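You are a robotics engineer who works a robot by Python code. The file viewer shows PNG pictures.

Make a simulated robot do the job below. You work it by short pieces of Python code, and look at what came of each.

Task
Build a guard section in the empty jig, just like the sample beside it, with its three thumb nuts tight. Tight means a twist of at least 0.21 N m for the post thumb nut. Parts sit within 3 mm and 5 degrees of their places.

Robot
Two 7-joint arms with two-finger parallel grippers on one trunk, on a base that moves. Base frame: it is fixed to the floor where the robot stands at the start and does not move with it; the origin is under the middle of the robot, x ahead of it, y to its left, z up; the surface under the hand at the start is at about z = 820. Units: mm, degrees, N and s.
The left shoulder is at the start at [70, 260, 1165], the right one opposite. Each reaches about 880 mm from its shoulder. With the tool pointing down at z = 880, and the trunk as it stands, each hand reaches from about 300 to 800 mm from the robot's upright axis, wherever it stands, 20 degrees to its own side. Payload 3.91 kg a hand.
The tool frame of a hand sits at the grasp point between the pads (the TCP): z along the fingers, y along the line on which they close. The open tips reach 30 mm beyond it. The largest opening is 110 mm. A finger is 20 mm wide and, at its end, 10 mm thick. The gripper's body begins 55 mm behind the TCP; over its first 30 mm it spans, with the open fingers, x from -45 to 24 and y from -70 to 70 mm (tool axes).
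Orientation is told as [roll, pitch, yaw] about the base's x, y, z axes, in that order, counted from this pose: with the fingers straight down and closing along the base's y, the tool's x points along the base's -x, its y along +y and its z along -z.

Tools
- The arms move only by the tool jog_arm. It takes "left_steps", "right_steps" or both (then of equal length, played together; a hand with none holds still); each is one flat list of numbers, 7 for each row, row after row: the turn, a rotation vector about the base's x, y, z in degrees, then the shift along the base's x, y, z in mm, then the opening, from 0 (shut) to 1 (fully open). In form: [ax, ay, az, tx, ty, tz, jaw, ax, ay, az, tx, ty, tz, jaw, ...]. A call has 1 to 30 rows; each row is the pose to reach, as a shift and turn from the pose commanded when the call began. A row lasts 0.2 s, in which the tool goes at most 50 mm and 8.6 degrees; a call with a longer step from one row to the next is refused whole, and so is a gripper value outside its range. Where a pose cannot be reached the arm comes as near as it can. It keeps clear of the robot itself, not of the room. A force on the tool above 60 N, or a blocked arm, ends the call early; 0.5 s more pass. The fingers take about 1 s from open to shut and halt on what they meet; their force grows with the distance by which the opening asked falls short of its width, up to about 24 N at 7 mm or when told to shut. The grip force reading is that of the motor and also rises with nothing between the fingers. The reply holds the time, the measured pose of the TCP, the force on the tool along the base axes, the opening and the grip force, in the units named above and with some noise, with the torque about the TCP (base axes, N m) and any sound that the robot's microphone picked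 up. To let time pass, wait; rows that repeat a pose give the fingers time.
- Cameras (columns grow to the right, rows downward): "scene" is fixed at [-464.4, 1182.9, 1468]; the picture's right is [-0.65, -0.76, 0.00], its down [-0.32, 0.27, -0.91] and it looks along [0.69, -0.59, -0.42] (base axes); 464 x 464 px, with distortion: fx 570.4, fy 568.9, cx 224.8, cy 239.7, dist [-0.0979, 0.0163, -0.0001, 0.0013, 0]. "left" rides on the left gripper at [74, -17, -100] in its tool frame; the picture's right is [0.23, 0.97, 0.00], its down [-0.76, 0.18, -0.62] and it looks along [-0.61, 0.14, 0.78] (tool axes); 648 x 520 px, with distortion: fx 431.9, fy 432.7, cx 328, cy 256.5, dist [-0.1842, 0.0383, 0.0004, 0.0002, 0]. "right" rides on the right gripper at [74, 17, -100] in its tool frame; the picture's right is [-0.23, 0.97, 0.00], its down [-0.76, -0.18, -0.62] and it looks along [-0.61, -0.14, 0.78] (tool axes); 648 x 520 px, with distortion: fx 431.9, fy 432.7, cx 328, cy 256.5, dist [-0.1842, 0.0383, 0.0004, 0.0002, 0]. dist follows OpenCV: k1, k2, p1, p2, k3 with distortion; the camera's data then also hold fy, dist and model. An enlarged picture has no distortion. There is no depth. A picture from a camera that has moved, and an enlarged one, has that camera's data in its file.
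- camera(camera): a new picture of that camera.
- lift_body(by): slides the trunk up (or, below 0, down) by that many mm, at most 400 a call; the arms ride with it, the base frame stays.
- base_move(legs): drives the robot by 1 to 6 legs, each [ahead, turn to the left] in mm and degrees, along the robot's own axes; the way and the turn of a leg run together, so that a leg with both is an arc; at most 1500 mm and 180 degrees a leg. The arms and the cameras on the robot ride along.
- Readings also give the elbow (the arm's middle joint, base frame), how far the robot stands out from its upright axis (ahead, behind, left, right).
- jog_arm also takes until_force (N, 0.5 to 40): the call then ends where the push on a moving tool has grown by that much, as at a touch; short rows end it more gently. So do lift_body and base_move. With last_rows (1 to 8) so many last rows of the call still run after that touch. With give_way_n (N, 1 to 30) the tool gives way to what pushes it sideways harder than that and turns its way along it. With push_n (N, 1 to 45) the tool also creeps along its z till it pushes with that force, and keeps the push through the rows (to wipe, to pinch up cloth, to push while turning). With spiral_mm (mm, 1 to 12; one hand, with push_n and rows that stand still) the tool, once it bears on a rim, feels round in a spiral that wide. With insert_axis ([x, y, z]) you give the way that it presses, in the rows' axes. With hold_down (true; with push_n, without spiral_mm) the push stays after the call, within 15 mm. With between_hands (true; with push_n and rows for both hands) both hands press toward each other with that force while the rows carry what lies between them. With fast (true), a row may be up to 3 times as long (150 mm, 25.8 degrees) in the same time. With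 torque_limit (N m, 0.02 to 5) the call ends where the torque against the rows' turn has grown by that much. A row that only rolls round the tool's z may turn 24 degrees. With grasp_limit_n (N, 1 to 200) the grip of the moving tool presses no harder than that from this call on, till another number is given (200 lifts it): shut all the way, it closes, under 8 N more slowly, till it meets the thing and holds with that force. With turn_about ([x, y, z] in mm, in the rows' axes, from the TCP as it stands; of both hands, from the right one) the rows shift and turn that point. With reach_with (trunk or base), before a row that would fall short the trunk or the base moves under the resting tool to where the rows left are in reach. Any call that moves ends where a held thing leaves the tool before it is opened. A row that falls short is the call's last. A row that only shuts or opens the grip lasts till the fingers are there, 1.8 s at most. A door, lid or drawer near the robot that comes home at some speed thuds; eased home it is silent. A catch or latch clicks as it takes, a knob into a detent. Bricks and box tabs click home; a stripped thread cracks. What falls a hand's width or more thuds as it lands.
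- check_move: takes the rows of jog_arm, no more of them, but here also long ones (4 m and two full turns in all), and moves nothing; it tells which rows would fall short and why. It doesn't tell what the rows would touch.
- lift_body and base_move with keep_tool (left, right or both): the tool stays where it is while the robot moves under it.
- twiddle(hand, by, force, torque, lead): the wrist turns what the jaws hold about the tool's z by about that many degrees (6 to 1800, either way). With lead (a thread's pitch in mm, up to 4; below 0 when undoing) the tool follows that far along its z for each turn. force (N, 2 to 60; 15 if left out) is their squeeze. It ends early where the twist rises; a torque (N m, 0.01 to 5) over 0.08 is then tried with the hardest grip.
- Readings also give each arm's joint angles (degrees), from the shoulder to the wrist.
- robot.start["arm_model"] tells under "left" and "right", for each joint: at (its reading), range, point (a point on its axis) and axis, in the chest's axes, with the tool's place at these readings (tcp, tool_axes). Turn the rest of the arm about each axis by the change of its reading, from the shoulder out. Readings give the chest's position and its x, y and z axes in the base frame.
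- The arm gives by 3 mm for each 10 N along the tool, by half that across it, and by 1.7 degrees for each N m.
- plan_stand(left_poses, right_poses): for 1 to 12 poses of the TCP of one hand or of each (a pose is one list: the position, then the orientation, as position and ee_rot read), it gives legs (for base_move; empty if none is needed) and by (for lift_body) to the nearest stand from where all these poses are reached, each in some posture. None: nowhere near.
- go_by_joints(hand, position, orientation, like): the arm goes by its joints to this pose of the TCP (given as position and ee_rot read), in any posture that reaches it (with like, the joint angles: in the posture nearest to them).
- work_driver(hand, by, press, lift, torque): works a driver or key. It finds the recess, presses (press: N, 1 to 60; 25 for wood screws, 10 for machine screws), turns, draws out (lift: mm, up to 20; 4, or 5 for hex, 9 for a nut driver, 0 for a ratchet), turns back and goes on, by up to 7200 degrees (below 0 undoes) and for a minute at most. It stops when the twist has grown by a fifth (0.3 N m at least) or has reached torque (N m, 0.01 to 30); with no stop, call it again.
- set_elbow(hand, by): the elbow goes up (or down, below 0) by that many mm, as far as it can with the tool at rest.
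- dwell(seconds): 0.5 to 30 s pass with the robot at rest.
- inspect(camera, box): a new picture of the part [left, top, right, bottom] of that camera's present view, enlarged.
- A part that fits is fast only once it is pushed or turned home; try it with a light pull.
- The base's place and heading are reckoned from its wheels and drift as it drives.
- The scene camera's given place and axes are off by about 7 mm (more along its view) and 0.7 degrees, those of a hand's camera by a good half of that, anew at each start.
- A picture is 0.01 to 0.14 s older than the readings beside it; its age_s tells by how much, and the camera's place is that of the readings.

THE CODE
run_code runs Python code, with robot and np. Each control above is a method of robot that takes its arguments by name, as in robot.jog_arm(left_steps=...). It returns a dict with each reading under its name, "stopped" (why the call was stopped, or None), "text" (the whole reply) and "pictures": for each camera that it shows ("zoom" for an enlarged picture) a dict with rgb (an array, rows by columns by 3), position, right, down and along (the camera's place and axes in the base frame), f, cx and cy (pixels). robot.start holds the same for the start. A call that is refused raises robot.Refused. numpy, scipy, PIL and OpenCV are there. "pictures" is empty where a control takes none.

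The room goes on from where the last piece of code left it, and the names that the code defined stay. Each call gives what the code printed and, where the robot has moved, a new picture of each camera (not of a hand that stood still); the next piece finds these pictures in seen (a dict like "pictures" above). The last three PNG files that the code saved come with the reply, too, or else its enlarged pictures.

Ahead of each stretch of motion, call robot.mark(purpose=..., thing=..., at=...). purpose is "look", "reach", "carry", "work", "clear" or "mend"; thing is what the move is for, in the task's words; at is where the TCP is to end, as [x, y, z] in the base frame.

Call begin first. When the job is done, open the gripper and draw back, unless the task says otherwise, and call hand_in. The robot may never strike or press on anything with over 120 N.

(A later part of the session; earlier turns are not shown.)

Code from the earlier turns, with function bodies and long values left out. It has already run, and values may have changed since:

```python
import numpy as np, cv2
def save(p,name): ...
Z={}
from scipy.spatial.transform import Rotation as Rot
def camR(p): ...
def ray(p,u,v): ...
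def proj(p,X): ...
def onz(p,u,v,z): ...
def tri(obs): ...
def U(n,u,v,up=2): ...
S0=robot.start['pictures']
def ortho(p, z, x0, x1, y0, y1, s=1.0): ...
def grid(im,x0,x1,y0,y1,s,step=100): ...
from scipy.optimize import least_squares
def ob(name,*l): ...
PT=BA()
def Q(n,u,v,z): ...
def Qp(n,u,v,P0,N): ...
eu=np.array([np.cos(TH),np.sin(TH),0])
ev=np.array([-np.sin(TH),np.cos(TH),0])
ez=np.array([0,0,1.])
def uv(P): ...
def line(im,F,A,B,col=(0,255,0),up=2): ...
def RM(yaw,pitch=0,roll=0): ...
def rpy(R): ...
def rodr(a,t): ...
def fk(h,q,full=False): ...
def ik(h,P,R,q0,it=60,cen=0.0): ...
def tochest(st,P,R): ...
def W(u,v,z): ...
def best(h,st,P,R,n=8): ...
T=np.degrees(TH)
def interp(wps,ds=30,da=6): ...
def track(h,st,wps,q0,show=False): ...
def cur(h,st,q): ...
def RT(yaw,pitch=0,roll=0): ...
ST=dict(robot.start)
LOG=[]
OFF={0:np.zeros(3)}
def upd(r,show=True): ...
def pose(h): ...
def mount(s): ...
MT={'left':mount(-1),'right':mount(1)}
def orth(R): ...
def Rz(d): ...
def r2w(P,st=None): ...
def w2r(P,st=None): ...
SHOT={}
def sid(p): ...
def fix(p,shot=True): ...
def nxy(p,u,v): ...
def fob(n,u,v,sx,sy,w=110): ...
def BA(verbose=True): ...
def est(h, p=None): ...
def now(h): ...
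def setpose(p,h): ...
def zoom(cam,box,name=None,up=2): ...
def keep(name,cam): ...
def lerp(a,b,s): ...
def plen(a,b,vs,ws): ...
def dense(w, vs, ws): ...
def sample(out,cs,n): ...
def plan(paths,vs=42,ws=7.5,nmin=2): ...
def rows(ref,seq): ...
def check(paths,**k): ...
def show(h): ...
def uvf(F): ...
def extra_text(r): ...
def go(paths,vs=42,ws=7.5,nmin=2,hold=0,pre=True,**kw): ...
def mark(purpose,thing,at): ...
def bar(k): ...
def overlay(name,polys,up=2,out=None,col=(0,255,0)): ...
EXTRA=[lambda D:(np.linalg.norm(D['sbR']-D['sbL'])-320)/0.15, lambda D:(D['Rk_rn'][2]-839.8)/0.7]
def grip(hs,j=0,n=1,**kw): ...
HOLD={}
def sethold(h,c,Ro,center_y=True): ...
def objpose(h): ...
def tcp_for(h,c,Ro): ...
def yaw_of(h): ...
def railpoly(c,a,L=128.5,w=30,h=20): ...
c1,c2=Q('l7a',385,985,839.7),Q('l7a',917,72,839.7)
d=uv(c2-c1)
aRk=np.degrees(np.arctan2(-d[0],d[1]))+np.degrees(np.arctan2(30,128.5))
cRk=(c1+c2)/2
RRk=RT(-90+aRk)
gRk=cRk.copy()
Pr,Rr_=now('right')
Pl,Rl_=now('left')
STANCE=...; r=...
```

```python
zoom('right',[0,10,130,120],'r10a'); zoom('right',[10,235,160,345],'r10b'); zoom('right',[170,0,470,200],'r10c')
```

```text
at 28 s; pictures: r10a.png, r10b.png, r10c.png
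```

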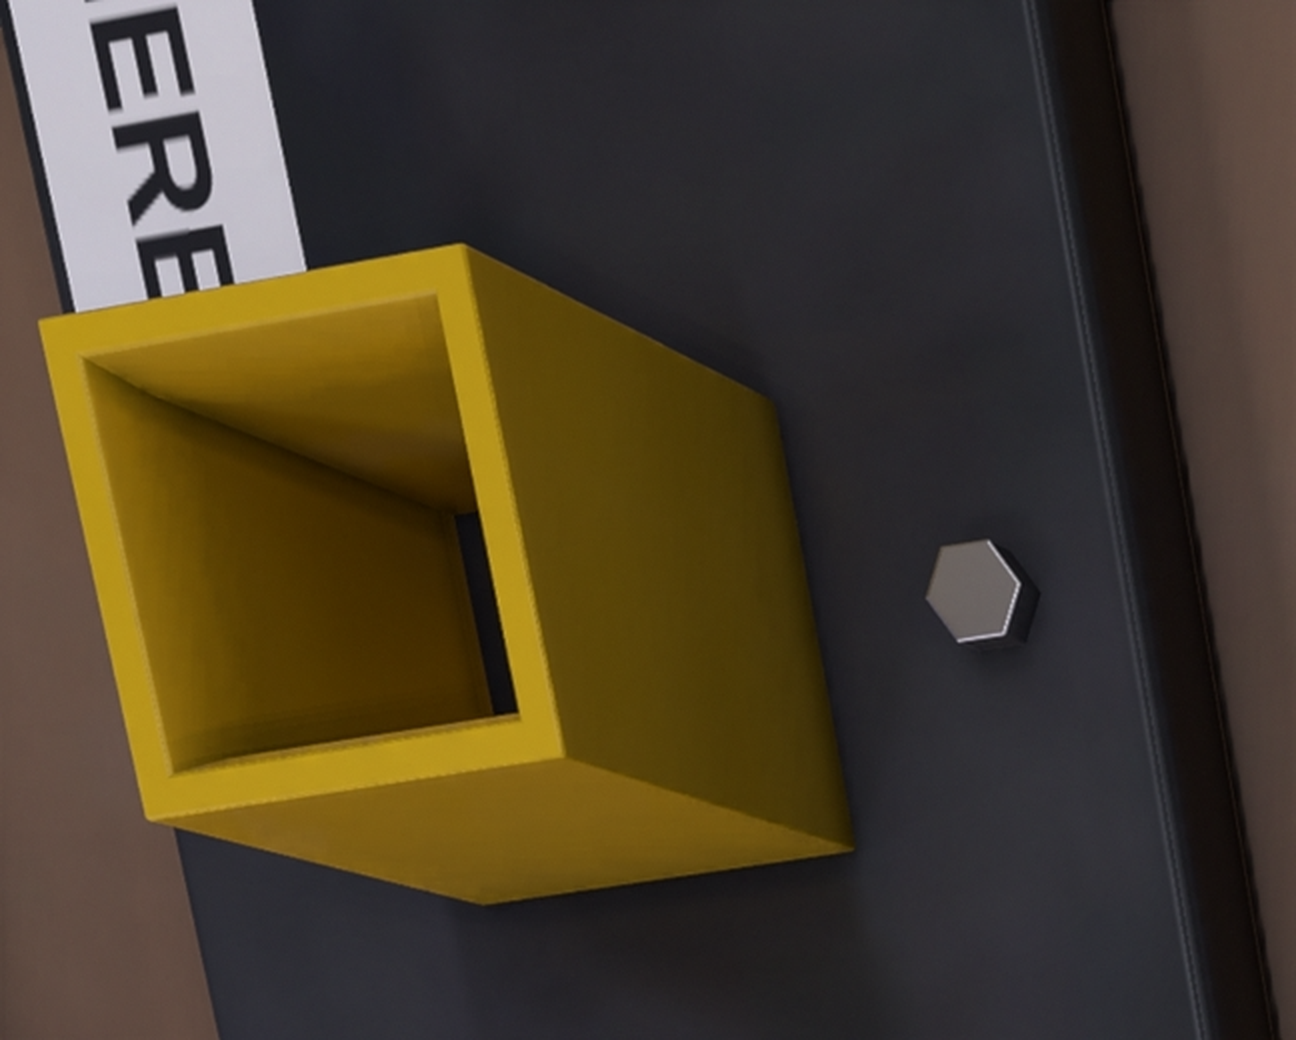

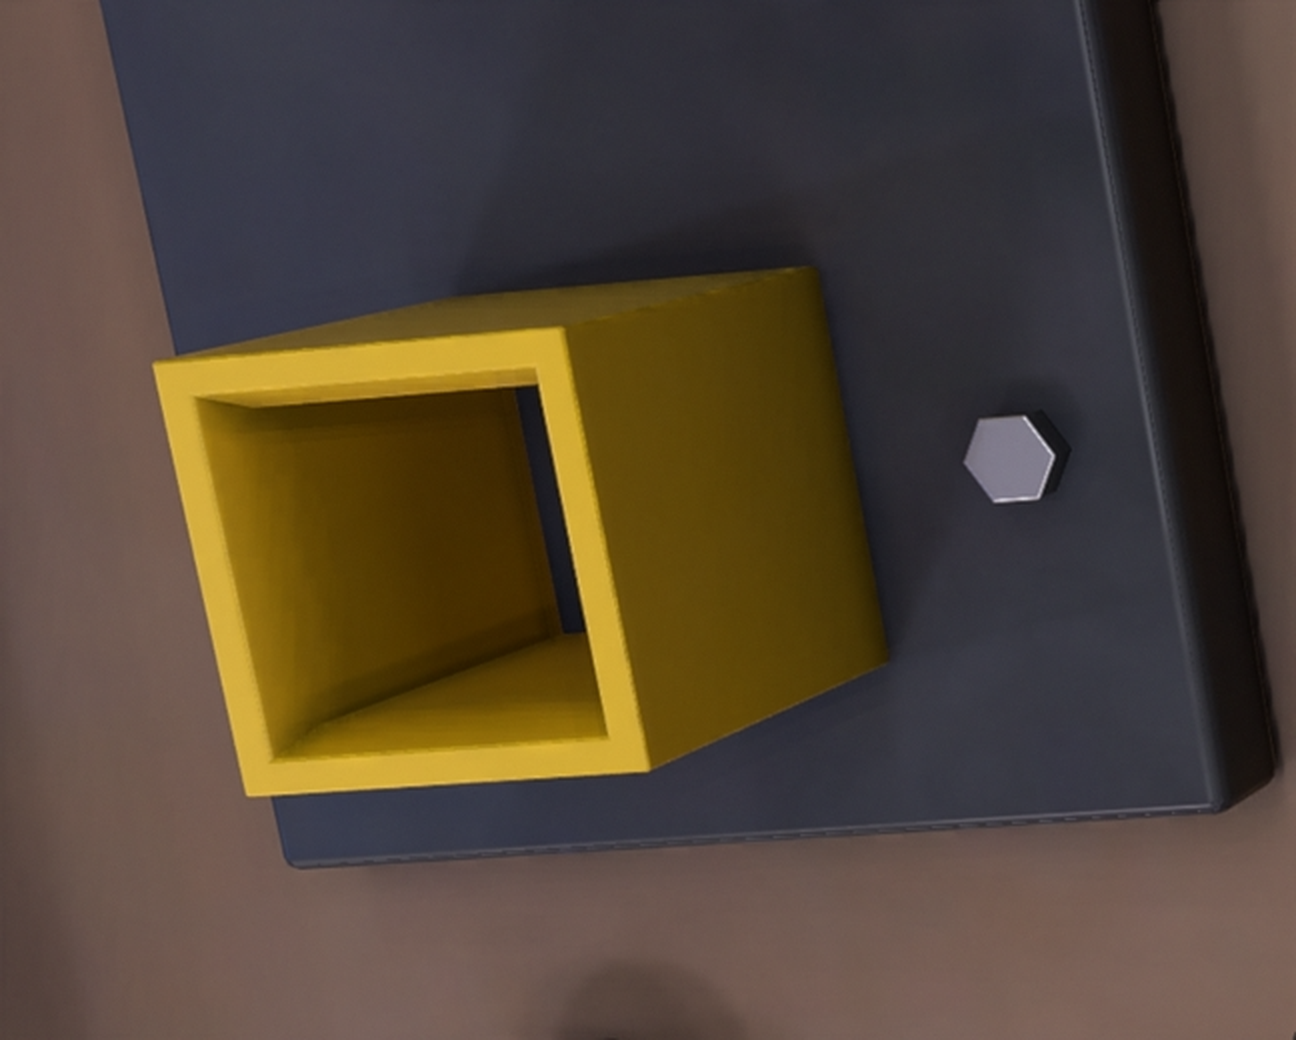

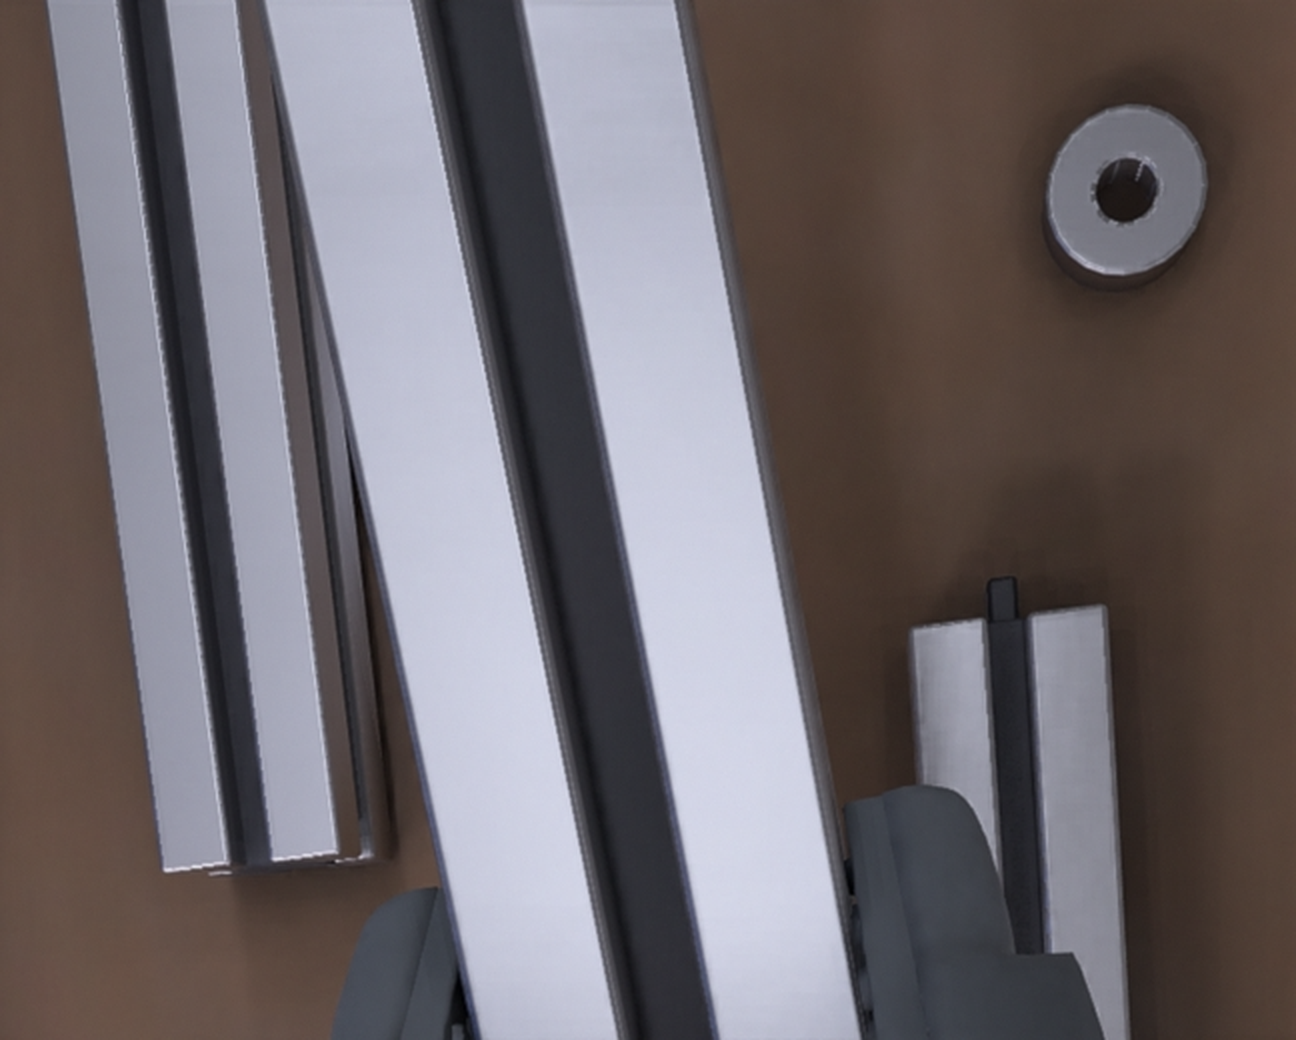

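```python
zoom('left',[0,80,430,260],'l10a'); zoom('scene',[280,240,330,290],'s10a'); zoom('scene',[252,270,302,320],'s10b')
```

```text
at 28 s; pictures: l10a.png, s10a.png, s10b.png
```

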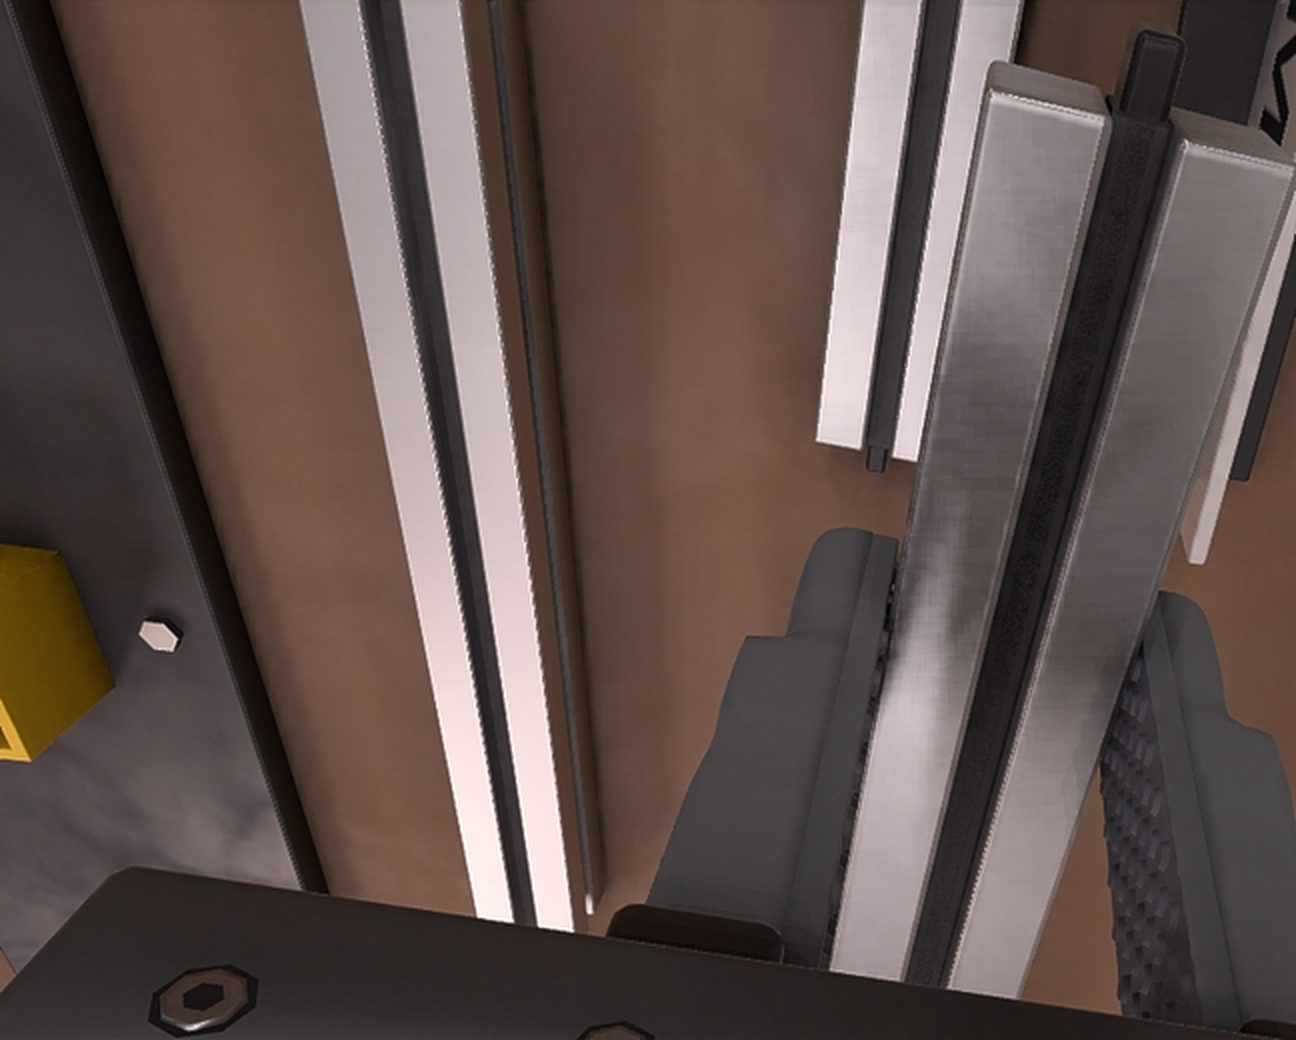

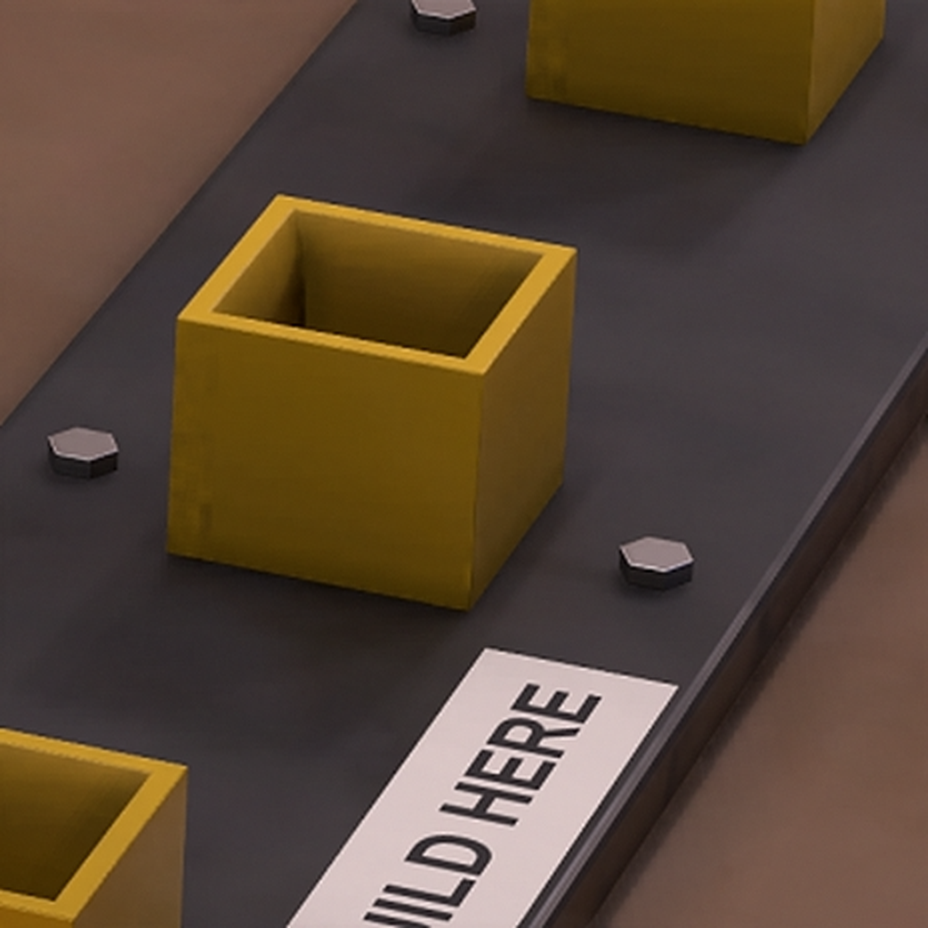

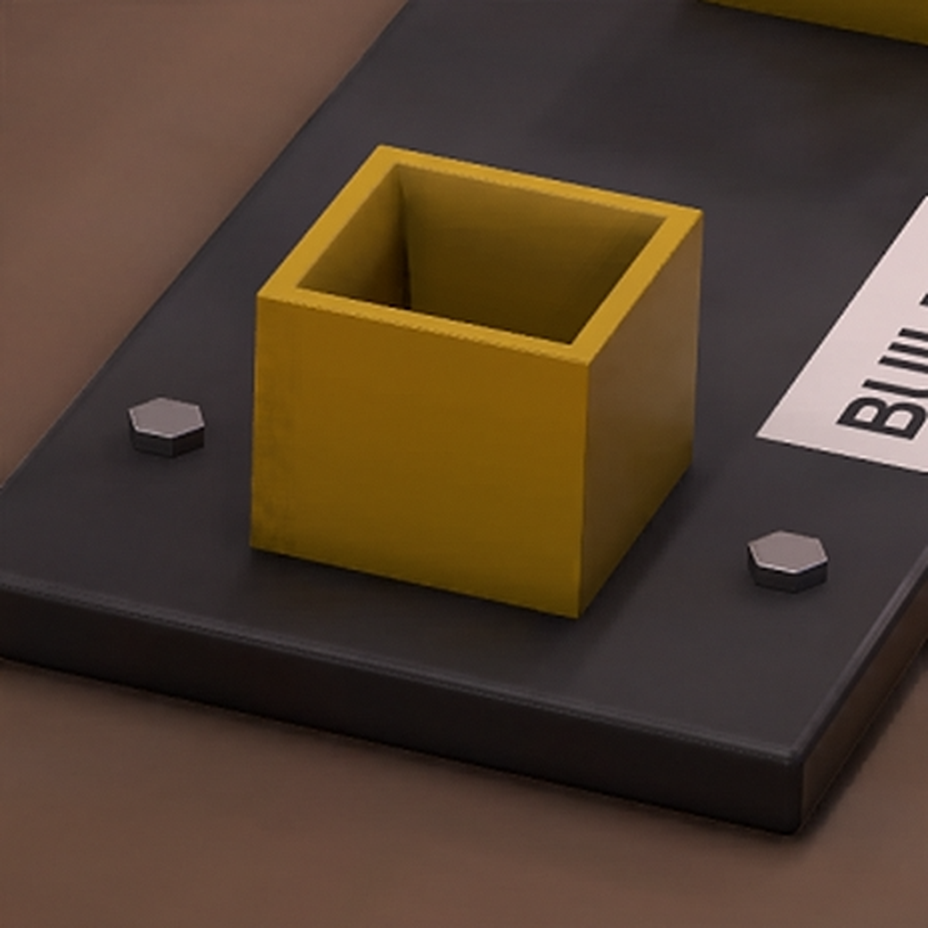

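```python
ob('SM_nl',('r10a',39,320),('s10a',482,374)); ob('SM_fl',('r10a',465,243),('s10a',177,319)); ob('SM_fr',('r10a',564,757),('s10a',278,195),('l10a',31,761)); ob('SM_nr',('r10a',146,820),('s10a',577,248))
ob('bMf',('r10a',973,591),('l10a',158,635),('s10a',82,444)); ob('bMn',('s10a',656,554))
ob('SR_nl',('r10b',153,362)); ob('SR_fl',('r10b',566,326)); ob('SR_fr',('r10b',650,771)); ob('SR_nr',('r10b',247,797)); ob('bRf',('r10b',1009,459))
ob('wA',('r10c',1126,190)); ob('Rh_ln',('r10c',912,629)); ob('Rh_lf',('r10c',1105,606)); ob('P2fn',('r10c',163,871)); ob('P2ff',('r10c',338,853))
ob('Rg_rn',('l10a',817,440)); ob('sign_tr',('l10a',1196,562))
ob('SL_nl',('s10b',588,364)); ob('SL_nr',('s10b',703,210)); ob('SL_fr',('s10b',380,146)); ob('SL_fl',('s10b',257,295)); ob('bLf',('s10b',165,416)); ob('bLn',('s10b',788,552))
JM={}
for s,v in (('R',-160),('M',0),('L',160)):
    for k,(a,b) in dict(nl=(-1,1),nr=(-1,-1),fl=(1,1),fr=(1,-1)).items(): JM['S'+s+'_'+k]=np.array([20.75*a,v+20.75*b,0])
    JM['b'+s+'n']=np.array([-40,v,-32.9]); JM['b'+s+'f']=np.array([40,v,-32.9])
for k,m in JM.items():
    if k not in PT: PT[k]=W(436+m[0],35+m[1],867.6+m[2])
JK=list(JM); JA=np.array([JM[k] for k in JK])
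def jigfit(D):
    X=np.array([D[k] for k in JK]); a=JA-JA.mean(0); b=X-X.mean(0)
    th=np.arctan2((a[:,0]*b[:,1]-a[:,1]*b[:,0]).sum(),(a[:,:2]*b[:,:2]).sum()); R=Rz(np.degrees(th))
    return X.mean(0)-R@JA.mean(0),np.degrees(th),(b-a@R.T)
EXTRA=EXTRA[:2]+[lambda D:jigfit(D)[2].ravel()/0.15]
BA()
JC,JT,e=jigfit(PT); print('jig',uv(JC),JT-T,abs(e).max())
print('inner',[uv(Q('r10a',*c,JC[2]))-uv(JC) for c in [(78,355),(437,294),(521,716),(168,777)]],'floor',uv(Q('r10a',455,514,832))-uv(JC),uv(Q('r10a',494,713,832))-uv(JC), 'base',uv(Qp('r10a',853,850,PT['SM_fr'],eu)))
show('left'); show('right')
```

```text
scene [ 4.83 -6.55 10.19  0.68  0.16  0.41] +- [2.05 1.01 1.34 0.04 0.07 0.04]
left [ 2.98  0.32 -4.85  0.2  -0.52  0.28] +- [0.24 0.4  0.61 0.08 0.07 0.06]
right [ 0.88 -0.37  1.29  0.14 -0.19 -0.41] +- [0.23 0.4  0.6  0.07 0.07 0.07]
off {0: array([0., 0., 0.]), 1: array([-1.23,  1.21,  0.14]), 2: array([-2.65,  0.55,  0.02])} fing [-0.11  1.31  0.09] cost 108.4 n 178 rms 0.23 fing rms 0.2
  res Rh_lf j [-0.18 -0.98]
  res SR_nl f [0.13 0.96]
jig [436.37  35.26 867.08] -0.16638599279851363 0.20803528727144993
inner [array([-17.63,  17.66,   0.  ]), array([17.76, 17.27,  0.  ]), array([ 17.69, -17.23,   0.  ]), array([-17.83, -17.57,   0.  ])] floor [-15.61  15.89 -35.08] [-15.74  -2.92 -35.08] base [457.14  14.22 832.72]
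left uvz [692.01 144.94 992.47] rpy_t [ -0.06   0.06 -94.57] F [ 0.04  0.09 -1.7 ] Tq [ 0.03  0.04 -0.04] w 29.3 g 23.7 q [  99.    8. -115.   64.  -73.   18.   52.] elb [ 507.  287. 1313.]
right uvz [648.98 -92.67 987.49] rpy_t [ -0.03  30.04 -84.85] F [ 0.22  0.23 -3.1 ] Tq [0.   0.01 0.01] w 29.8 g 23.8 q [  91.   24. -103.   82.  -53.   20. -122.] elb [ 486. -389. 1269.]
at 28 s; pictures: none, as the robot has not moved
```

```python
T=JT; TH=np.radians(T); eu=np.array([np.cos(TH),np.sin(TH),0]); ev=np.array([-np.sin(TH),np.cos(TH),0])
def J(du,dv,z): return np.array([JC[0],JC[1],0])+du*eu+dv*ev+z*ez
def jc(P): return uv(P)-[*uv(JC)[:2],0]
def show(h):
    P,R=now(h); e=rpy(Rz(-T)@R)
    print(h,'jig',jc(P),'rpy_t',e,'F',uvf(ST[h+'_contact_force']),'Tq',uvf(ST[h+'_torque']),'w',ST[h+'_width'],'g',ST[h+'_grip_force'],'q',np.round(ST[h+'_joint angles']),'elb',jc(r2w(ST[h+'_elbow'])).round())
def Rtz(d): return rodr([0,0,1],np.radians(d))
Rup=np.array([-eu,-ez,-ev]).T   # post frame upright (foot = +y down)
print(np.linalg.det(Rup))
Pm,Rm=tcp_for('right',J(0,0,867+14+128),Rup); print(jc(Pm),rpy(Rz(-T)@Rm))
P0,R0_=now('right')
wp=[]
for s,z,uu in [(0.2,1025,0.25),(0.4,1048,0.5),(0.6,1060,0.72),(0.8,1060,0.9)]:
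    Rd=lerp((P0,R0_,0),(P0,Rm@Rtz(-180),0),s)[1]; P=P0+(Pm-P0)*uu; P[2]=z; wp.append((P,Rd@Rtz(180*s),0,40))
wp+=[(Pm+[0,0,30],Rm,0,25),(Pm,Rm,0)]
Pw=J(105,90,965); Rw=RT(-90)
def predict(h,P,R,X):
    t,M=MT[h]; p=dict(S0[h]); p['position']=P+R@t; p['right'],p['down'],p['along']=M@R.T; return proj(p,X)
print(predict('left',Pw,Rw,[J(0,0,867),J(0,0,900),J(0,0,940)]))
paths={'right':wp,'left':[(Pw,Rw,0)]}
check(paths)
start,S=plan(paths)
for (P,R,j),(Pl,Rl,_) in list(zip(S['right'],S['left']))[::3]:
    c=P+R@HOLD['right'][0]; a=R@HOLD['right'][1][:,1]; print(jc(P).round(),'foot',jc(c+128*a).round(),'stud',jc(c-158*a).round(),'left',jc(Pl).round())
```

```text
1.0
[   0.05  -20.37 1020.33] [ -0.   -59.93  90.15]
[[118.81 231.97]
 [ 96.31 268.27]
 [ 63.55 323.81]]
28 rows: right hand would fall short: row 26, 27, 28 (row 26: joint 5, 7 at its end (1 is at the shoulder); short by 2.0 mm and 84.0 degrees; another posture of the arm reaches the last pose; with reach_with the robot looks for a place from which the rows are in reach)
[ 209. -125.  990.] foot [201.  14. 971.] stud [ 217. -272.  969.] left [253. 110. 992.]
[ 181. -111. 1010.] foot [210.  26. 994.] stud [ 142. -252.  986.] left [237. 108. 989.]
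[ 149.  -95. 1029.] foot [ 216.   27. 1009.] stud [  65. -216. 1013.] left [220. 106. 986.]
[ 118.  -80. 1043.] foot [ 211.   20. 1008.] stud [   0. -169. 1046.] left [203. 103. 983.]
[  89.  -65. 1052.] foot [195.   8. 996.] stud [ -45. -120. 1084.] left [185. 101. 980.]
[  62.  -52. 1059.] foot [166.  -3. 978.] stud [ -69.  -72. 1125.] left [168.  99. 977.]
[  39.  -40. 1060.] foot [126. -11. 953.] stud [ -70.  -35. 1160.] left [151.  96. 973.]
[  19.  -30. 1059.] foot [ 76. -12. 931.] stud [ -53.   -9. 1186.] left [133.  94. 970.]
[   6.  -23. 1053.] foot [ 25.  -6. 915.] stud [ -18.   -0. 1197.] left [116.  91. 967.]
[   0.  -20. 1020.] foot [  0.   0. 881.] stud [   0.    0. 1167.] left [105.  90. 965.]
at 28 s; pictures: scene
```

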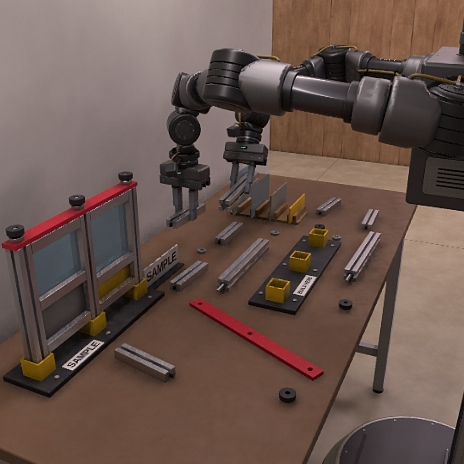

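```python
def stnow():
    c=r2w(ST['chest position']); ax=np.array(ST['chest axes']); return (c[0],c[1],np.degrees(np.arctan2(ax[0][1],ax[0][0]))+OFF[STANCE][2],c[2])
e,q,o=track('right',stnow(),[now('right')]+[x[:2] for x in wp],ST['right_joint angles'],show=True)
def mk(prof,zt,dv=0):
    wp=[]
    for s,sp,z,uu,d in prof:
        Rd=lerp((P0,R0_,0),(P0,Rm@Rtz(-180),0),sp)[1]; P=P0+(Pm-P0)*uu+ev*d*dv; P[2]=z+zt; wp.append((P,Rd@Rtz(180*s),0,40))
    return wp+[(Pm+[0,0,20+zt],Rm,0,25),(Pm,Rm,0)]
profs={'even':[(0.2,0.2,1015,0.25,.5),(0.4,0.4,1030,0.5,1),(0.6,0.6,1040,0.72,1),(0.8,0.8,1042,0.9,.6)],
 'tiltfirst':[(0.2,0.4,1015,0.25,.5),(0.4,0.7,1030,0.5,1),(0.6,0.95,1040,0.72,1),(0.8,1,1042,0.9,.6)],
 'tiltlast':[(0.25,0.0,1015,0.25,.5),(0.5,0.1,1030,0.5,1),(0.75,0.3,1040,0.72,1),(0.95,0.6,1042,0.9,.6)]}
for k,pf in profs.items():
    for zt in (0,20):
        print(k,zt,end=' '); check({'right':mk(pf,zt,-30)})
```

```text
0 (np.float64(0.0), array([ 87.,  30., -91.,  97., -56.,  13., -78.])) elbow [ 414. -420.  -17.]
      1 (np.float64(0.0), array([ 83.,  32., -83., 111., -54.,   6., -33.])) elbow [ 404. -436.  -38.]
      2 (np.float64(0.0), array([ 78.,  33., -79., 121., -51.,  -1.,  10.])) elbow [ 397. -442.  -62.]
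      3 (np.float64(0.0), array([ 72.,  33., -77., 128., -47.,  -8.,  48.])) elbow [ 389. -442.  -94.]
      4 (np.float64(0.0), array([ 65.,  34., -76., 131., -42., -13.,  79.])) elbow [ 373. -446. -132.]
      5 (np.float64(0.0), array([ 61.,  34., -77., 128., -40., -13.,  73.])) elbow [ 361. -448. -155.]
even 0 28 rows: right hand would fall short: row 27, 28 (row 27: joint 7 at its end (1 is at the shoulder); short by 3.0 mm and 84.0 degrees; another posture of the arm reaches the last pose; with reach_with the robot looks for a place from which the rows are in reach)
even 20 28 rows: right hand would fall short: row 26, 27, 28 (row 26: joint 5, 7 at its end (1 is at the shoulder); short by 2.0 mm and 81.0 degrees; another posture of the arm reaches the last pose; with reach_with the robot looks for a place from which the rows are in reach)
tiltfirst 0 28 rows: right hand would fall short: row 27, 28 (row 27: joint 5, 7 at its end (1 is at the shoulder); short by 3.0 mm and 84.0 degrees; another posture of the arm reaches the last pose; with reach_with the robot looks for a place from which the rows are in reach)
tiltfirst 20 28 rows: right hand would fall short: row 26, 27, 28 (row 26: joint 5, 7 at its end (1 is at the shoulder); short by 3.0 mm and 81.0 degrees; another posture of the arm reaches the last pose; with reach_with the robot looks for a place from which the rows are in reach)
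tiltlast 0 28 rows: right hand would fall short: row 26, 27, 28 (row 26: joint 5, 7 at its end (1 is at the shoulder); short by 4.0 mm and 87.0 degrees; another posture of the arm reaches the last pose; with reach_with the robot looks for a place from which the rows are in reach)
tiltlast 20 29 rows: right hand would fall short: row 27, 28, 29 (row 27: joint 5, 7 at its end (1 is at the shoulder); short by 4.0 mm and 81.0 degrees; another posture of the arm reaches the last pose; with reach_with the robot looks for a place from which the rows are in reach)
at 28 s; pictures: scene
```

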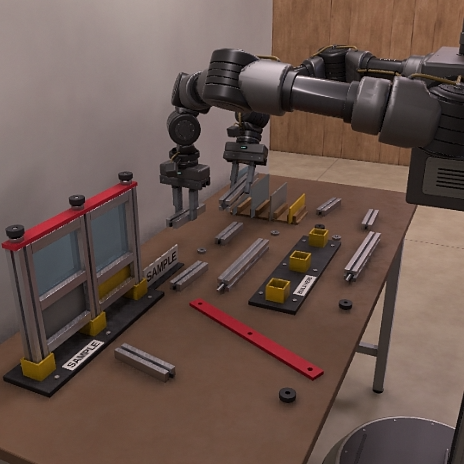

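```python
def rows(ref,seq):
    Ro=Rz(-OFF[STANCE][2]); out=[]; prev=np.zeros(3)
    for P,R,j in seq:
        rv=Ro@np.degrees(Rot.from_matrix(R@ref[1].T).as_rotvec()); n=np.linalg.norm(rv)
        if n>1e-6:
            alt=rv*(1-360/n)
            if np.linalg.norm(alt-prev)<np.linalg.norm(rv-prev): rv=alt
        prev=rv
        out+=list(rv)+list(Ro@(P-ref[0]))+[float(np.clip(j,0,1))]
    return [round(float(x),3) for x in out]
Pw=J(105,100,965)
paths={'right':mk(profs['even'],15,-30),'left':[(J(200,125,985),RT(-92),0,60),(Pw,Rw,0)]}
check(paths)
start,S=plan(paths)
for (P,R,j),(Pl,Rl,_) in list(zip(S['right'],S['left']))[::3]:
    c=P+R@HOLD['right'][0]; a=R@HOLD['right'][1][:,1]; print(jc(P).round(),'foot',jc(c+128*a).round(),'stud',jc(c-158*a).round(),'wrist',jc(P-190*R[:,2]).round(),'left',jc(Pl).round())
```

```text
28 rows: every row is in reach
[ 209. -127.  990.] foot [201.  13. 971.] stud [ 217. -273.  969.] wrist [ 219. -222. 1154.] left [253. 111. 992.]
[ 181. -120. 1013.] foot [210.  17. 997.] stud [ 141. -261.  989.] wrist [ 190. -225. 1171.] left [237. 115. 990.]
[ 149. -113. 1033.] foot [ 216.    9. 1012.] stud [  64. -233. 1017.] wrist [ 158. -228. 1184.] left [220. 118. 987.]
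[ 118. -106. 1042.] foot [ 211.   -7. 1007.] stud [  -0. -196. 1045.] wrist [ 126. -230. 1186.] left [202. 118. 984.]
[  89.  -95. 1049.] foot [195. -22. 992.] stud [ -45. -149. 1081.] wrist [  96. -227. 1185.] left [185. 118. 981.]
[  62.  -81. 1054.] foot [166. -33. 972.] stud [ -69. -101. 1121.] wrist [  67. -221. 1182.] left [167. 115. 978.]
[  38.  -63. 1056.] foot [124. -34. 948.] stud [ -70.  -58. 1157.] wrist [  44. -211. 1175.] left [150. 112. 974.]
[  18.  -45. 1057.] foot [ 74. -27. 929.] stud [ -52.  -24. 1185.] wrist [  22. -200. 1166.] left [133. 107. 971.]
[   6.  -28. 1056.] foot [ 23. -10. 917.] stud [ -17.   -5. 1200.] wrist [   8. -190. 1155.] left [116. 103. 967.]
[   0.  -20. 1020.] foot [  0.   0. 881.] stud [   0.    0. 1167.] wrist [   0. -185. 1116.] left [105. 100. 965.]
at 28 s; pictures: scene
```

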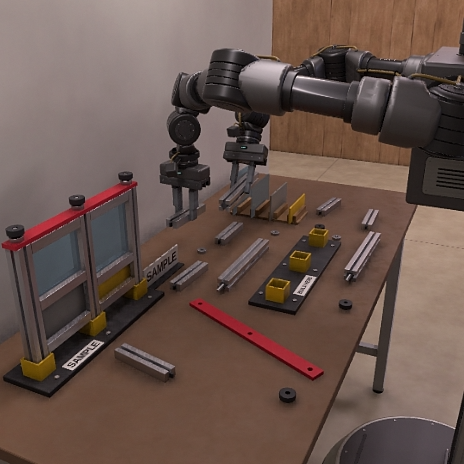

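```python
mark('carry','middle post',Pm)
r=go(paths,pre=False)
def postpoly(c,R,L=256,w=30):
    cs=[(-1,-1),(1,-1),(1,1),(-1,1),(-1,-1)]
    o=[[c+R@[a*w/2,s*L/2,b*w/2] for a,b in cs] for s in (1,-1)]
    o+=[[c+R@[a*w/2,L/2,b*w/2],c+R@[a*w/2,-L/2,b*w/2]] for a,b in cs[:4]]
    return o
def sockpoly(v):
    return [[J(a*w,v+b*w,JC[2]) for a,b in [(-1,-1),(1,-1),(1,1),(-1,1),(-1,-1)]] for w in (20.75,17.6)]
def zoomat(cam,X,half,name,polys=None):
    p=keep('tmp',cam); a=proj(fix(p),X)[0]; Hh,Ww=p['rgb'].shape[:2]
    hx=half*(Ww/Hh); x0=np.clip(a[0]-hx,0,Ww-2*hx); y0=np.clip(a[1]-half,0,Hh-2*half)
    zoom(cam,[x0,y0,x0+2*hx,y0+2*half],name)
    if polys is not None: overlay(name,polys)
c,R=objpose('right'); print('foot',jc(c+R[:,1]*128),'axis',uv(R[:,1]))
zoomat('left',J(0,0,885),70,'l11',postpoly(c,R)+sockpoly(0)); zoomat('scene',J(0,0,885),25,'s11',postpoly(c,R)+sockpoly(0))
keep('R11','right'); print('in-hand change',np.abs(Z['R11']['rgb'][100:330,260:380].astype(int)-Z['R3']['rgb'][100:330,260:380]).mean())
```

```text
>> left joints allow a turn about the tool's z of: [270.0, -80.0]
  >> right joints allow a turn about the tool's z of: [100.0, -240.0]
right jig [   0.92  -19.96 1021.15] rpy_t [ -0.35 -59.82  90.81] F [ 0.58  0.06 -2.4 ] Tq [-0.06  0.01  0.03] w 29.8 g 24.5 q [ 61.  34. -76. 128. -40. -13.  74.] elb [ -13. -480. 1112.]
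left jig [103.92 100.04 966.12] rpy_t [  0.23   0.01 -90.08] F [ 0.08  0.18 -1.2 ] Tq [ 0.01 -0.02 -0.05] w 29.3 g 24.2 q [  98.   19. -110.  107.  -72.    2.   88.] elb [  60.  320. 1308.]
foot [  1.17   0.16 881.79] axis [ 0. -0. -1.]
in-hand change 75.61027777777778
at 35 s; pictures: scene, right, left, l11.png, s11.png
```

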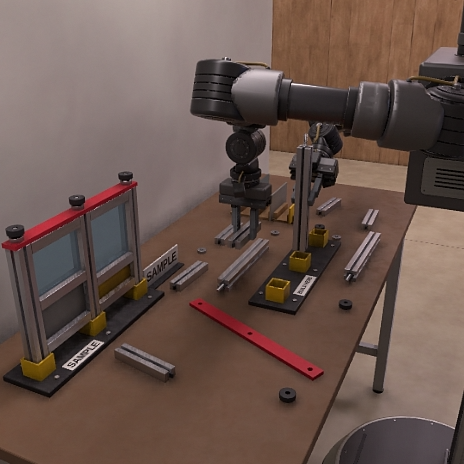

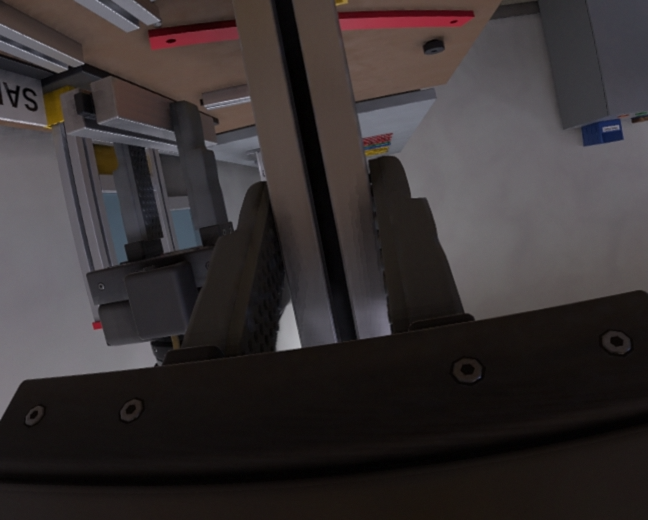

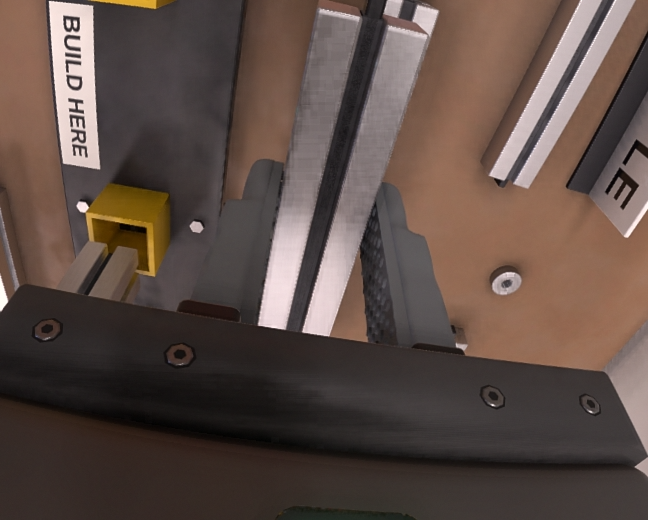

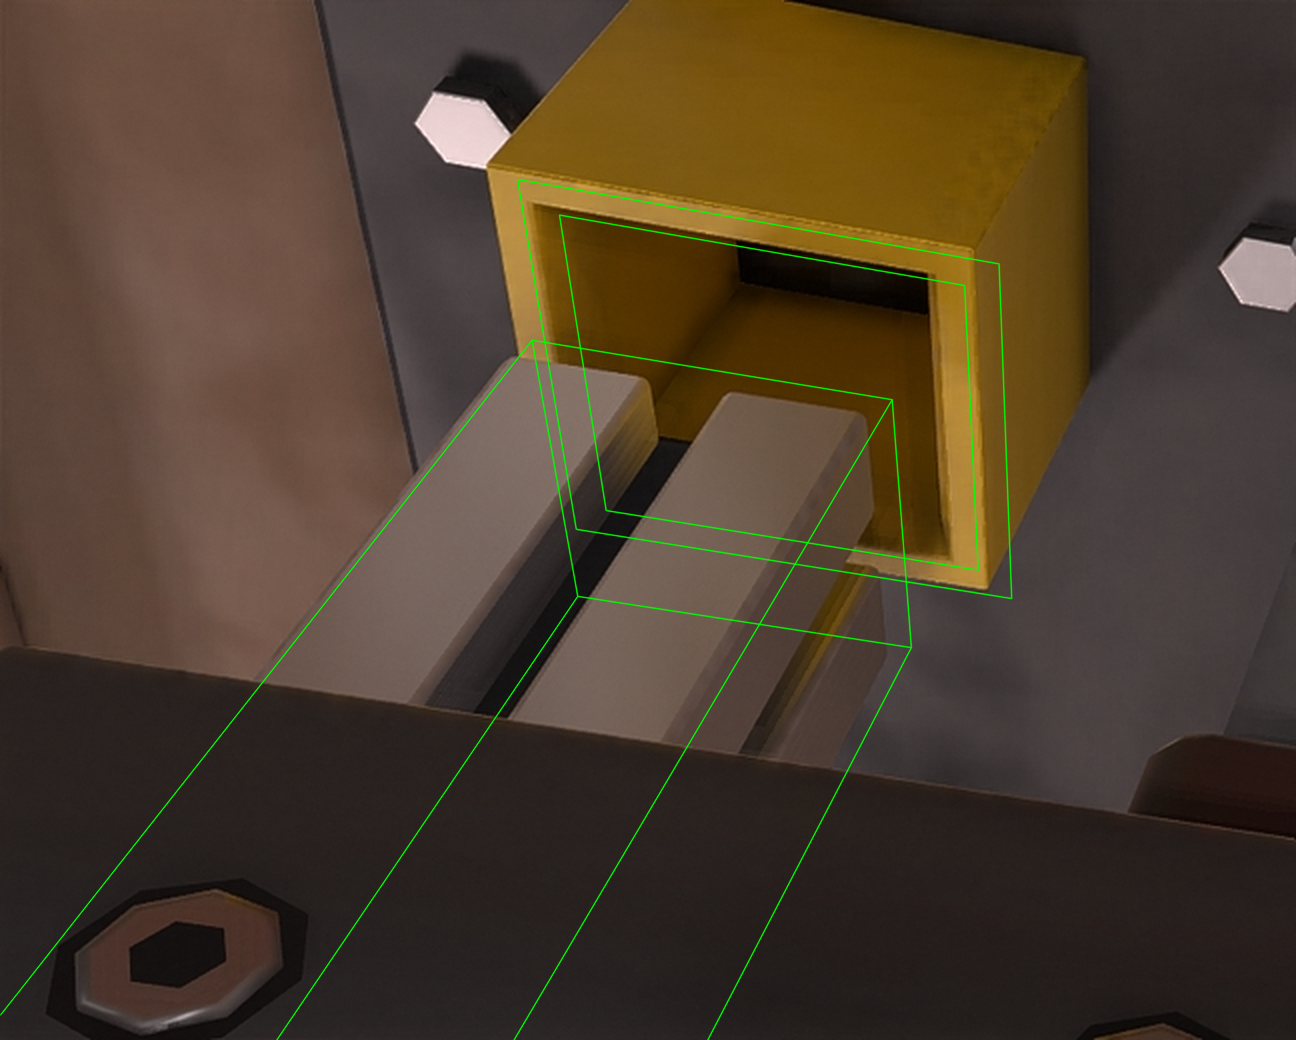

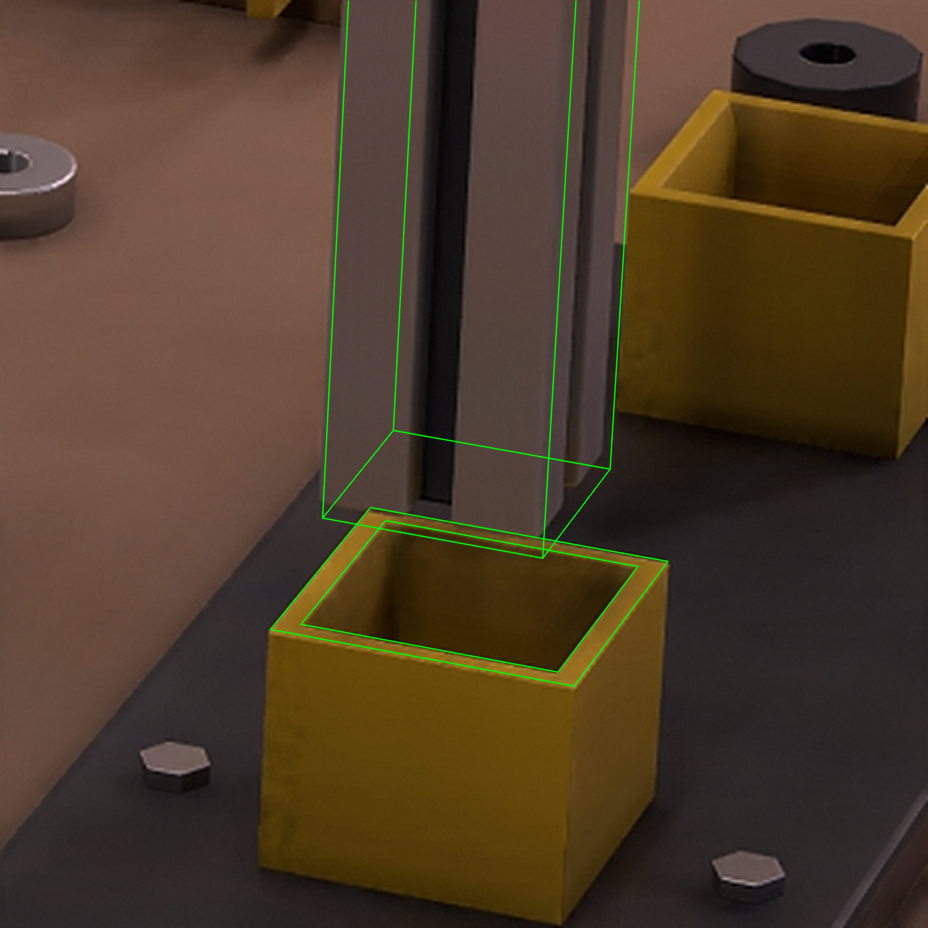

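```python
zoom('left',[460,130,648,320],'l11b')
def reg(obs,sig=(2,0.15),verbose=True):
    # register one shot on known points: obs = (picture, point name or xyz, u, v)
    key=sid(Z[obs[0][0]])
    def res(x):
        SHOT[key]=x; r=[]
        for n,k,u,v in obs:
            X=PT[k] if isinstance(k,str) else k; p,a,b=U(n,u,v); F=fix(p)
            r+=list((proj(F,X)[0]-[a,b])*np.linalg.norm(X-F['position'])/F['f']/0.25)
        return np.r_[r,x[:3]/sig[0],x[3:]/sig[1]]
    s=least_squares(res,np.zeros(6),diff_step=None,x_scale=[1,1,1,.1,.1,.1]); r=res(s.x); p=Z[obs[0][0]]
    if verbose: print('reg',p['cam'],'shift uvz',uv(fix(p)['position']-fix(p,False)['position']),'rot',s.x[3:],'rms',(r[:-6].std()*0.25).round(2))
    return s.x
o11=[('l11','SM_nl',487,165),('l11','SM_fl',974,249),('l11','SM_fr',987,589),('l11','bMn',465,130),('l11','bMf',1266,274)]
reg(o11)
def T2(*l):
    X,e=tri([(fix(Z[n]),)+U(n,u,v)[1:] for n,u,v in l]); return X,e
for a,b in [((507,354),(545,538)),((868,413),(320,503)),((686,386),(432,519))]:
    X,e=T2(('l11',)+a,('s11',)+b); print(jc(X),e)
print(LOG[-1]['text'])
```

```text
reg left shift uvz [ 1.68 -1.22 -0.1 ] rot [ 0.07  0.14 -0.01] rms 0.16
[-13.29  13.15 883.23] [0.45, 0.45]
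[ 16.91  13.76 883.15] [0.03, 0.03]
[  1.76  13.52 883.5 ] [0.13, 0.13]
clock: 35.3
left_position: [436.9, 349.7, 965.8]
left_ee_rot: [0.2, 0.0, -65.3]
left_contact_force: [0.0, 0.2, -1.2]
left_torque: [0.02, -0.01, -0.05]
left_width: 29.3
left_grip_force: 24.2
left_joint angles: [97.7, 18.6, -109.7, 107.4, -71.5, 1.7, 87.8]
left_elbow: [305.0, 530.7, 1307.6]
right_position: [392.3, 196.7, 1020.7]
right_ee_rot: [-0.3, -59.9, 115.4]
right_contact_force: [0.5, 0.3, -2.4]
right_torque: [-0.06, -0.02, 0.03]
right_width: 29.8
right_grip_force: 24.5
right_joint angles: [60.9, 33.9, -76.1, 128.4, -40.5, -13.0, 73.5]
right_elbow: [572.2, -226.9, 1112.0]
left joints allow a turn about the tool's z of: [270.0, -80.0]
right joints allow a turn about the tool's z of: [100.0, -240.0]
trunk travel left (down, up): [-778.0, 162.0]
robot x, y, heading: [57.4, 23.3, 25.1]
stands out: [537.0, 284.0, 421.0, 517.0]
chest position: [57.7, 25.8, 1266.7]
chest axes: [[0.9081, 0.4187, -0.0005], [-0.4187, 0.9081, 0.0], [0.0004, 0.0002, 1.0]]
at 35 s; pictures: l11b.png
```

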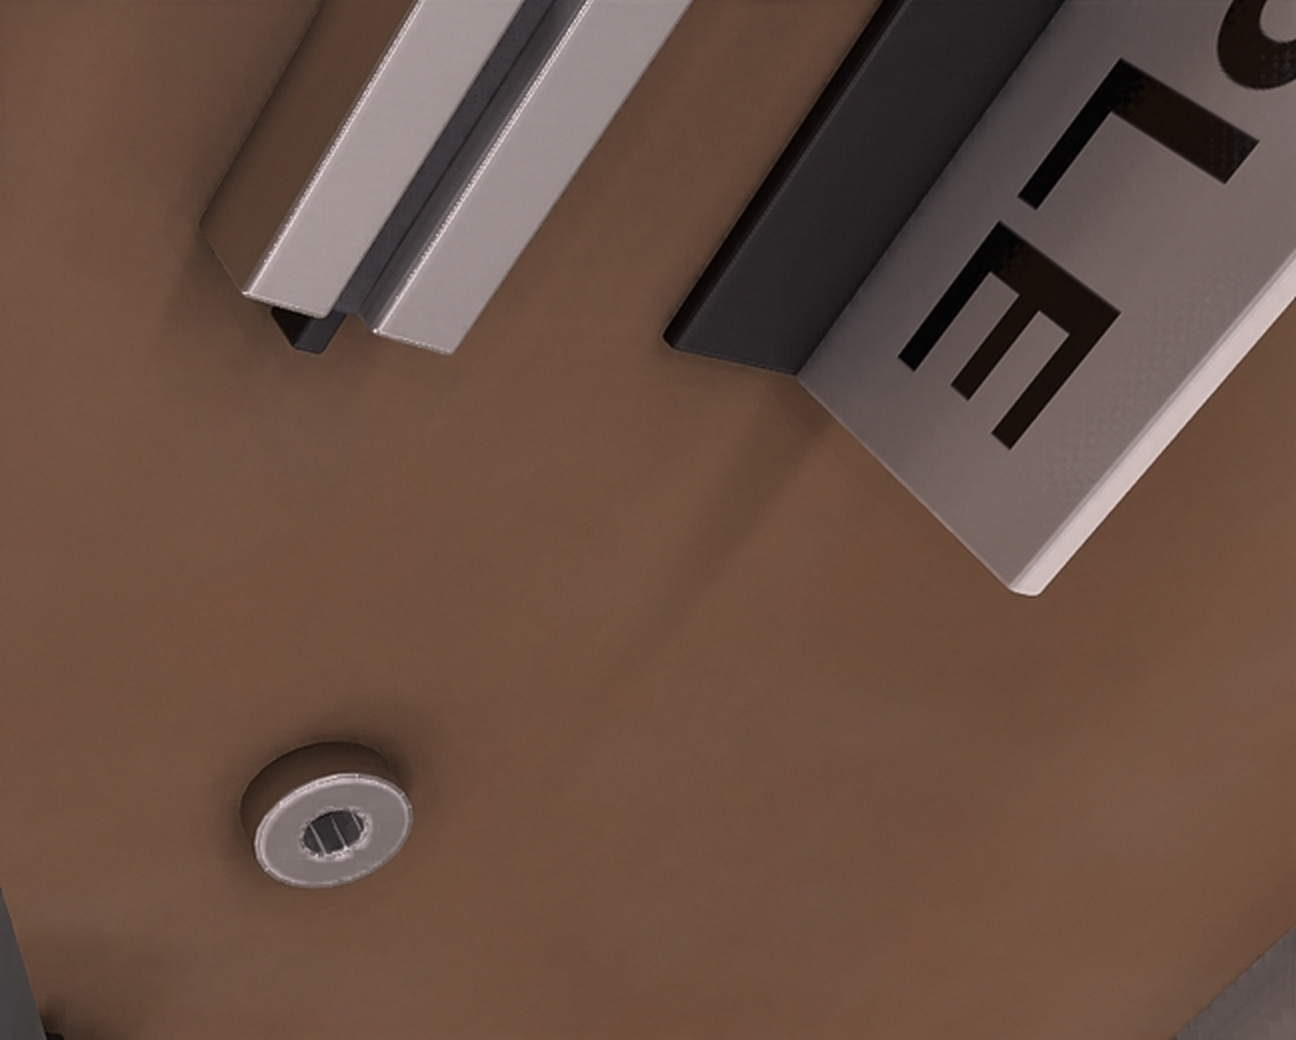

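```python
for n,k,u,v in o11: ob(k,(n,u,v))
ob('Rg_rn',('l11b',246,293)); ob('Rg_rf',('l11b',452,353)); ob('wA',('l11b',334,831)); ob('sign_tr',('l11b',1026,592))
BA(); JC,jt_,_=jigfit(PT); print('jig',uv(JC),jt_-T)
c,R=objpose('right'); print('foot pred',jc(c+R[:,1]*128))
c_meas=J(1.8,-1.3,882.8)-R[:,1]*128
sethold('right',c_meas,R,False)
P1_,R1_=tcp_for('right',J(0,0,874+128),Rup); P2_,_=tcp_for('right',J(0,0,829+128),Rup)
mark('work','middle post',P2_)
r=go({'right':[(P1_,R1_,0,3),(P2_,R1_,0)]},vs=5,until_force=9)
c,R=objpose('right'); print('foot',jc(c+R[:,1]*128),'axis',np.degrees(uv(R[:,1]))[:2])
```

```text
scene [ 5.16 -6.56 10.1   0.67  0.15  0.41] +- [2.03 0.99 1.32 0.03 0.07 0.04]
left [ 2.96  0.33 -4.62  0.22 -0.5   0.26] +- [0.23 0.4  0.59 0.08 0.07 0.06]
right [ 0.87 -0.42  1.46  0.14 -0.19 -0.4 ] +- [0.23 0.4  0.59 0.07 0.07 0.06]
off {0: array([0., 0., 0.]), 1: array([-1.19,  1.21,  0.14]), 2: array([-1.78,  0.54,  0.05])} fing [-0.12  1.26  0.13] cost 114.9 n 187 rms 0.22 fing rms 0.21
  res Rh_lf j [-0.19 -0.98]
  res SR_nl f [0.13 0.95]
jig [436.28  36.49 866.96] 0.015639063171771994
foot pred [  1.94  -0.17 881.79]
right object in tool [-0.72  0.15 21.82]
14 rows: every row is in reach
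  >> right joints allow a turn about the tool's z of: [110.0, -230.0]
right jig [ -1.08 -19.28 969.75] rpy_t [  0.2  -60.3   89.62] F [ 0.65 -3.38  4.7 ] Tq [-0.16 -0.19  0.03] w 29.8 g 23.8 q [ 53.  34. -78. 124. -36. -14.  63.] elb [ -39. -483. 1074.]
foot [ -1.4    0.86 831.56] axis [-0.1   0.37]
at 38 s; pictures: scene, right
```

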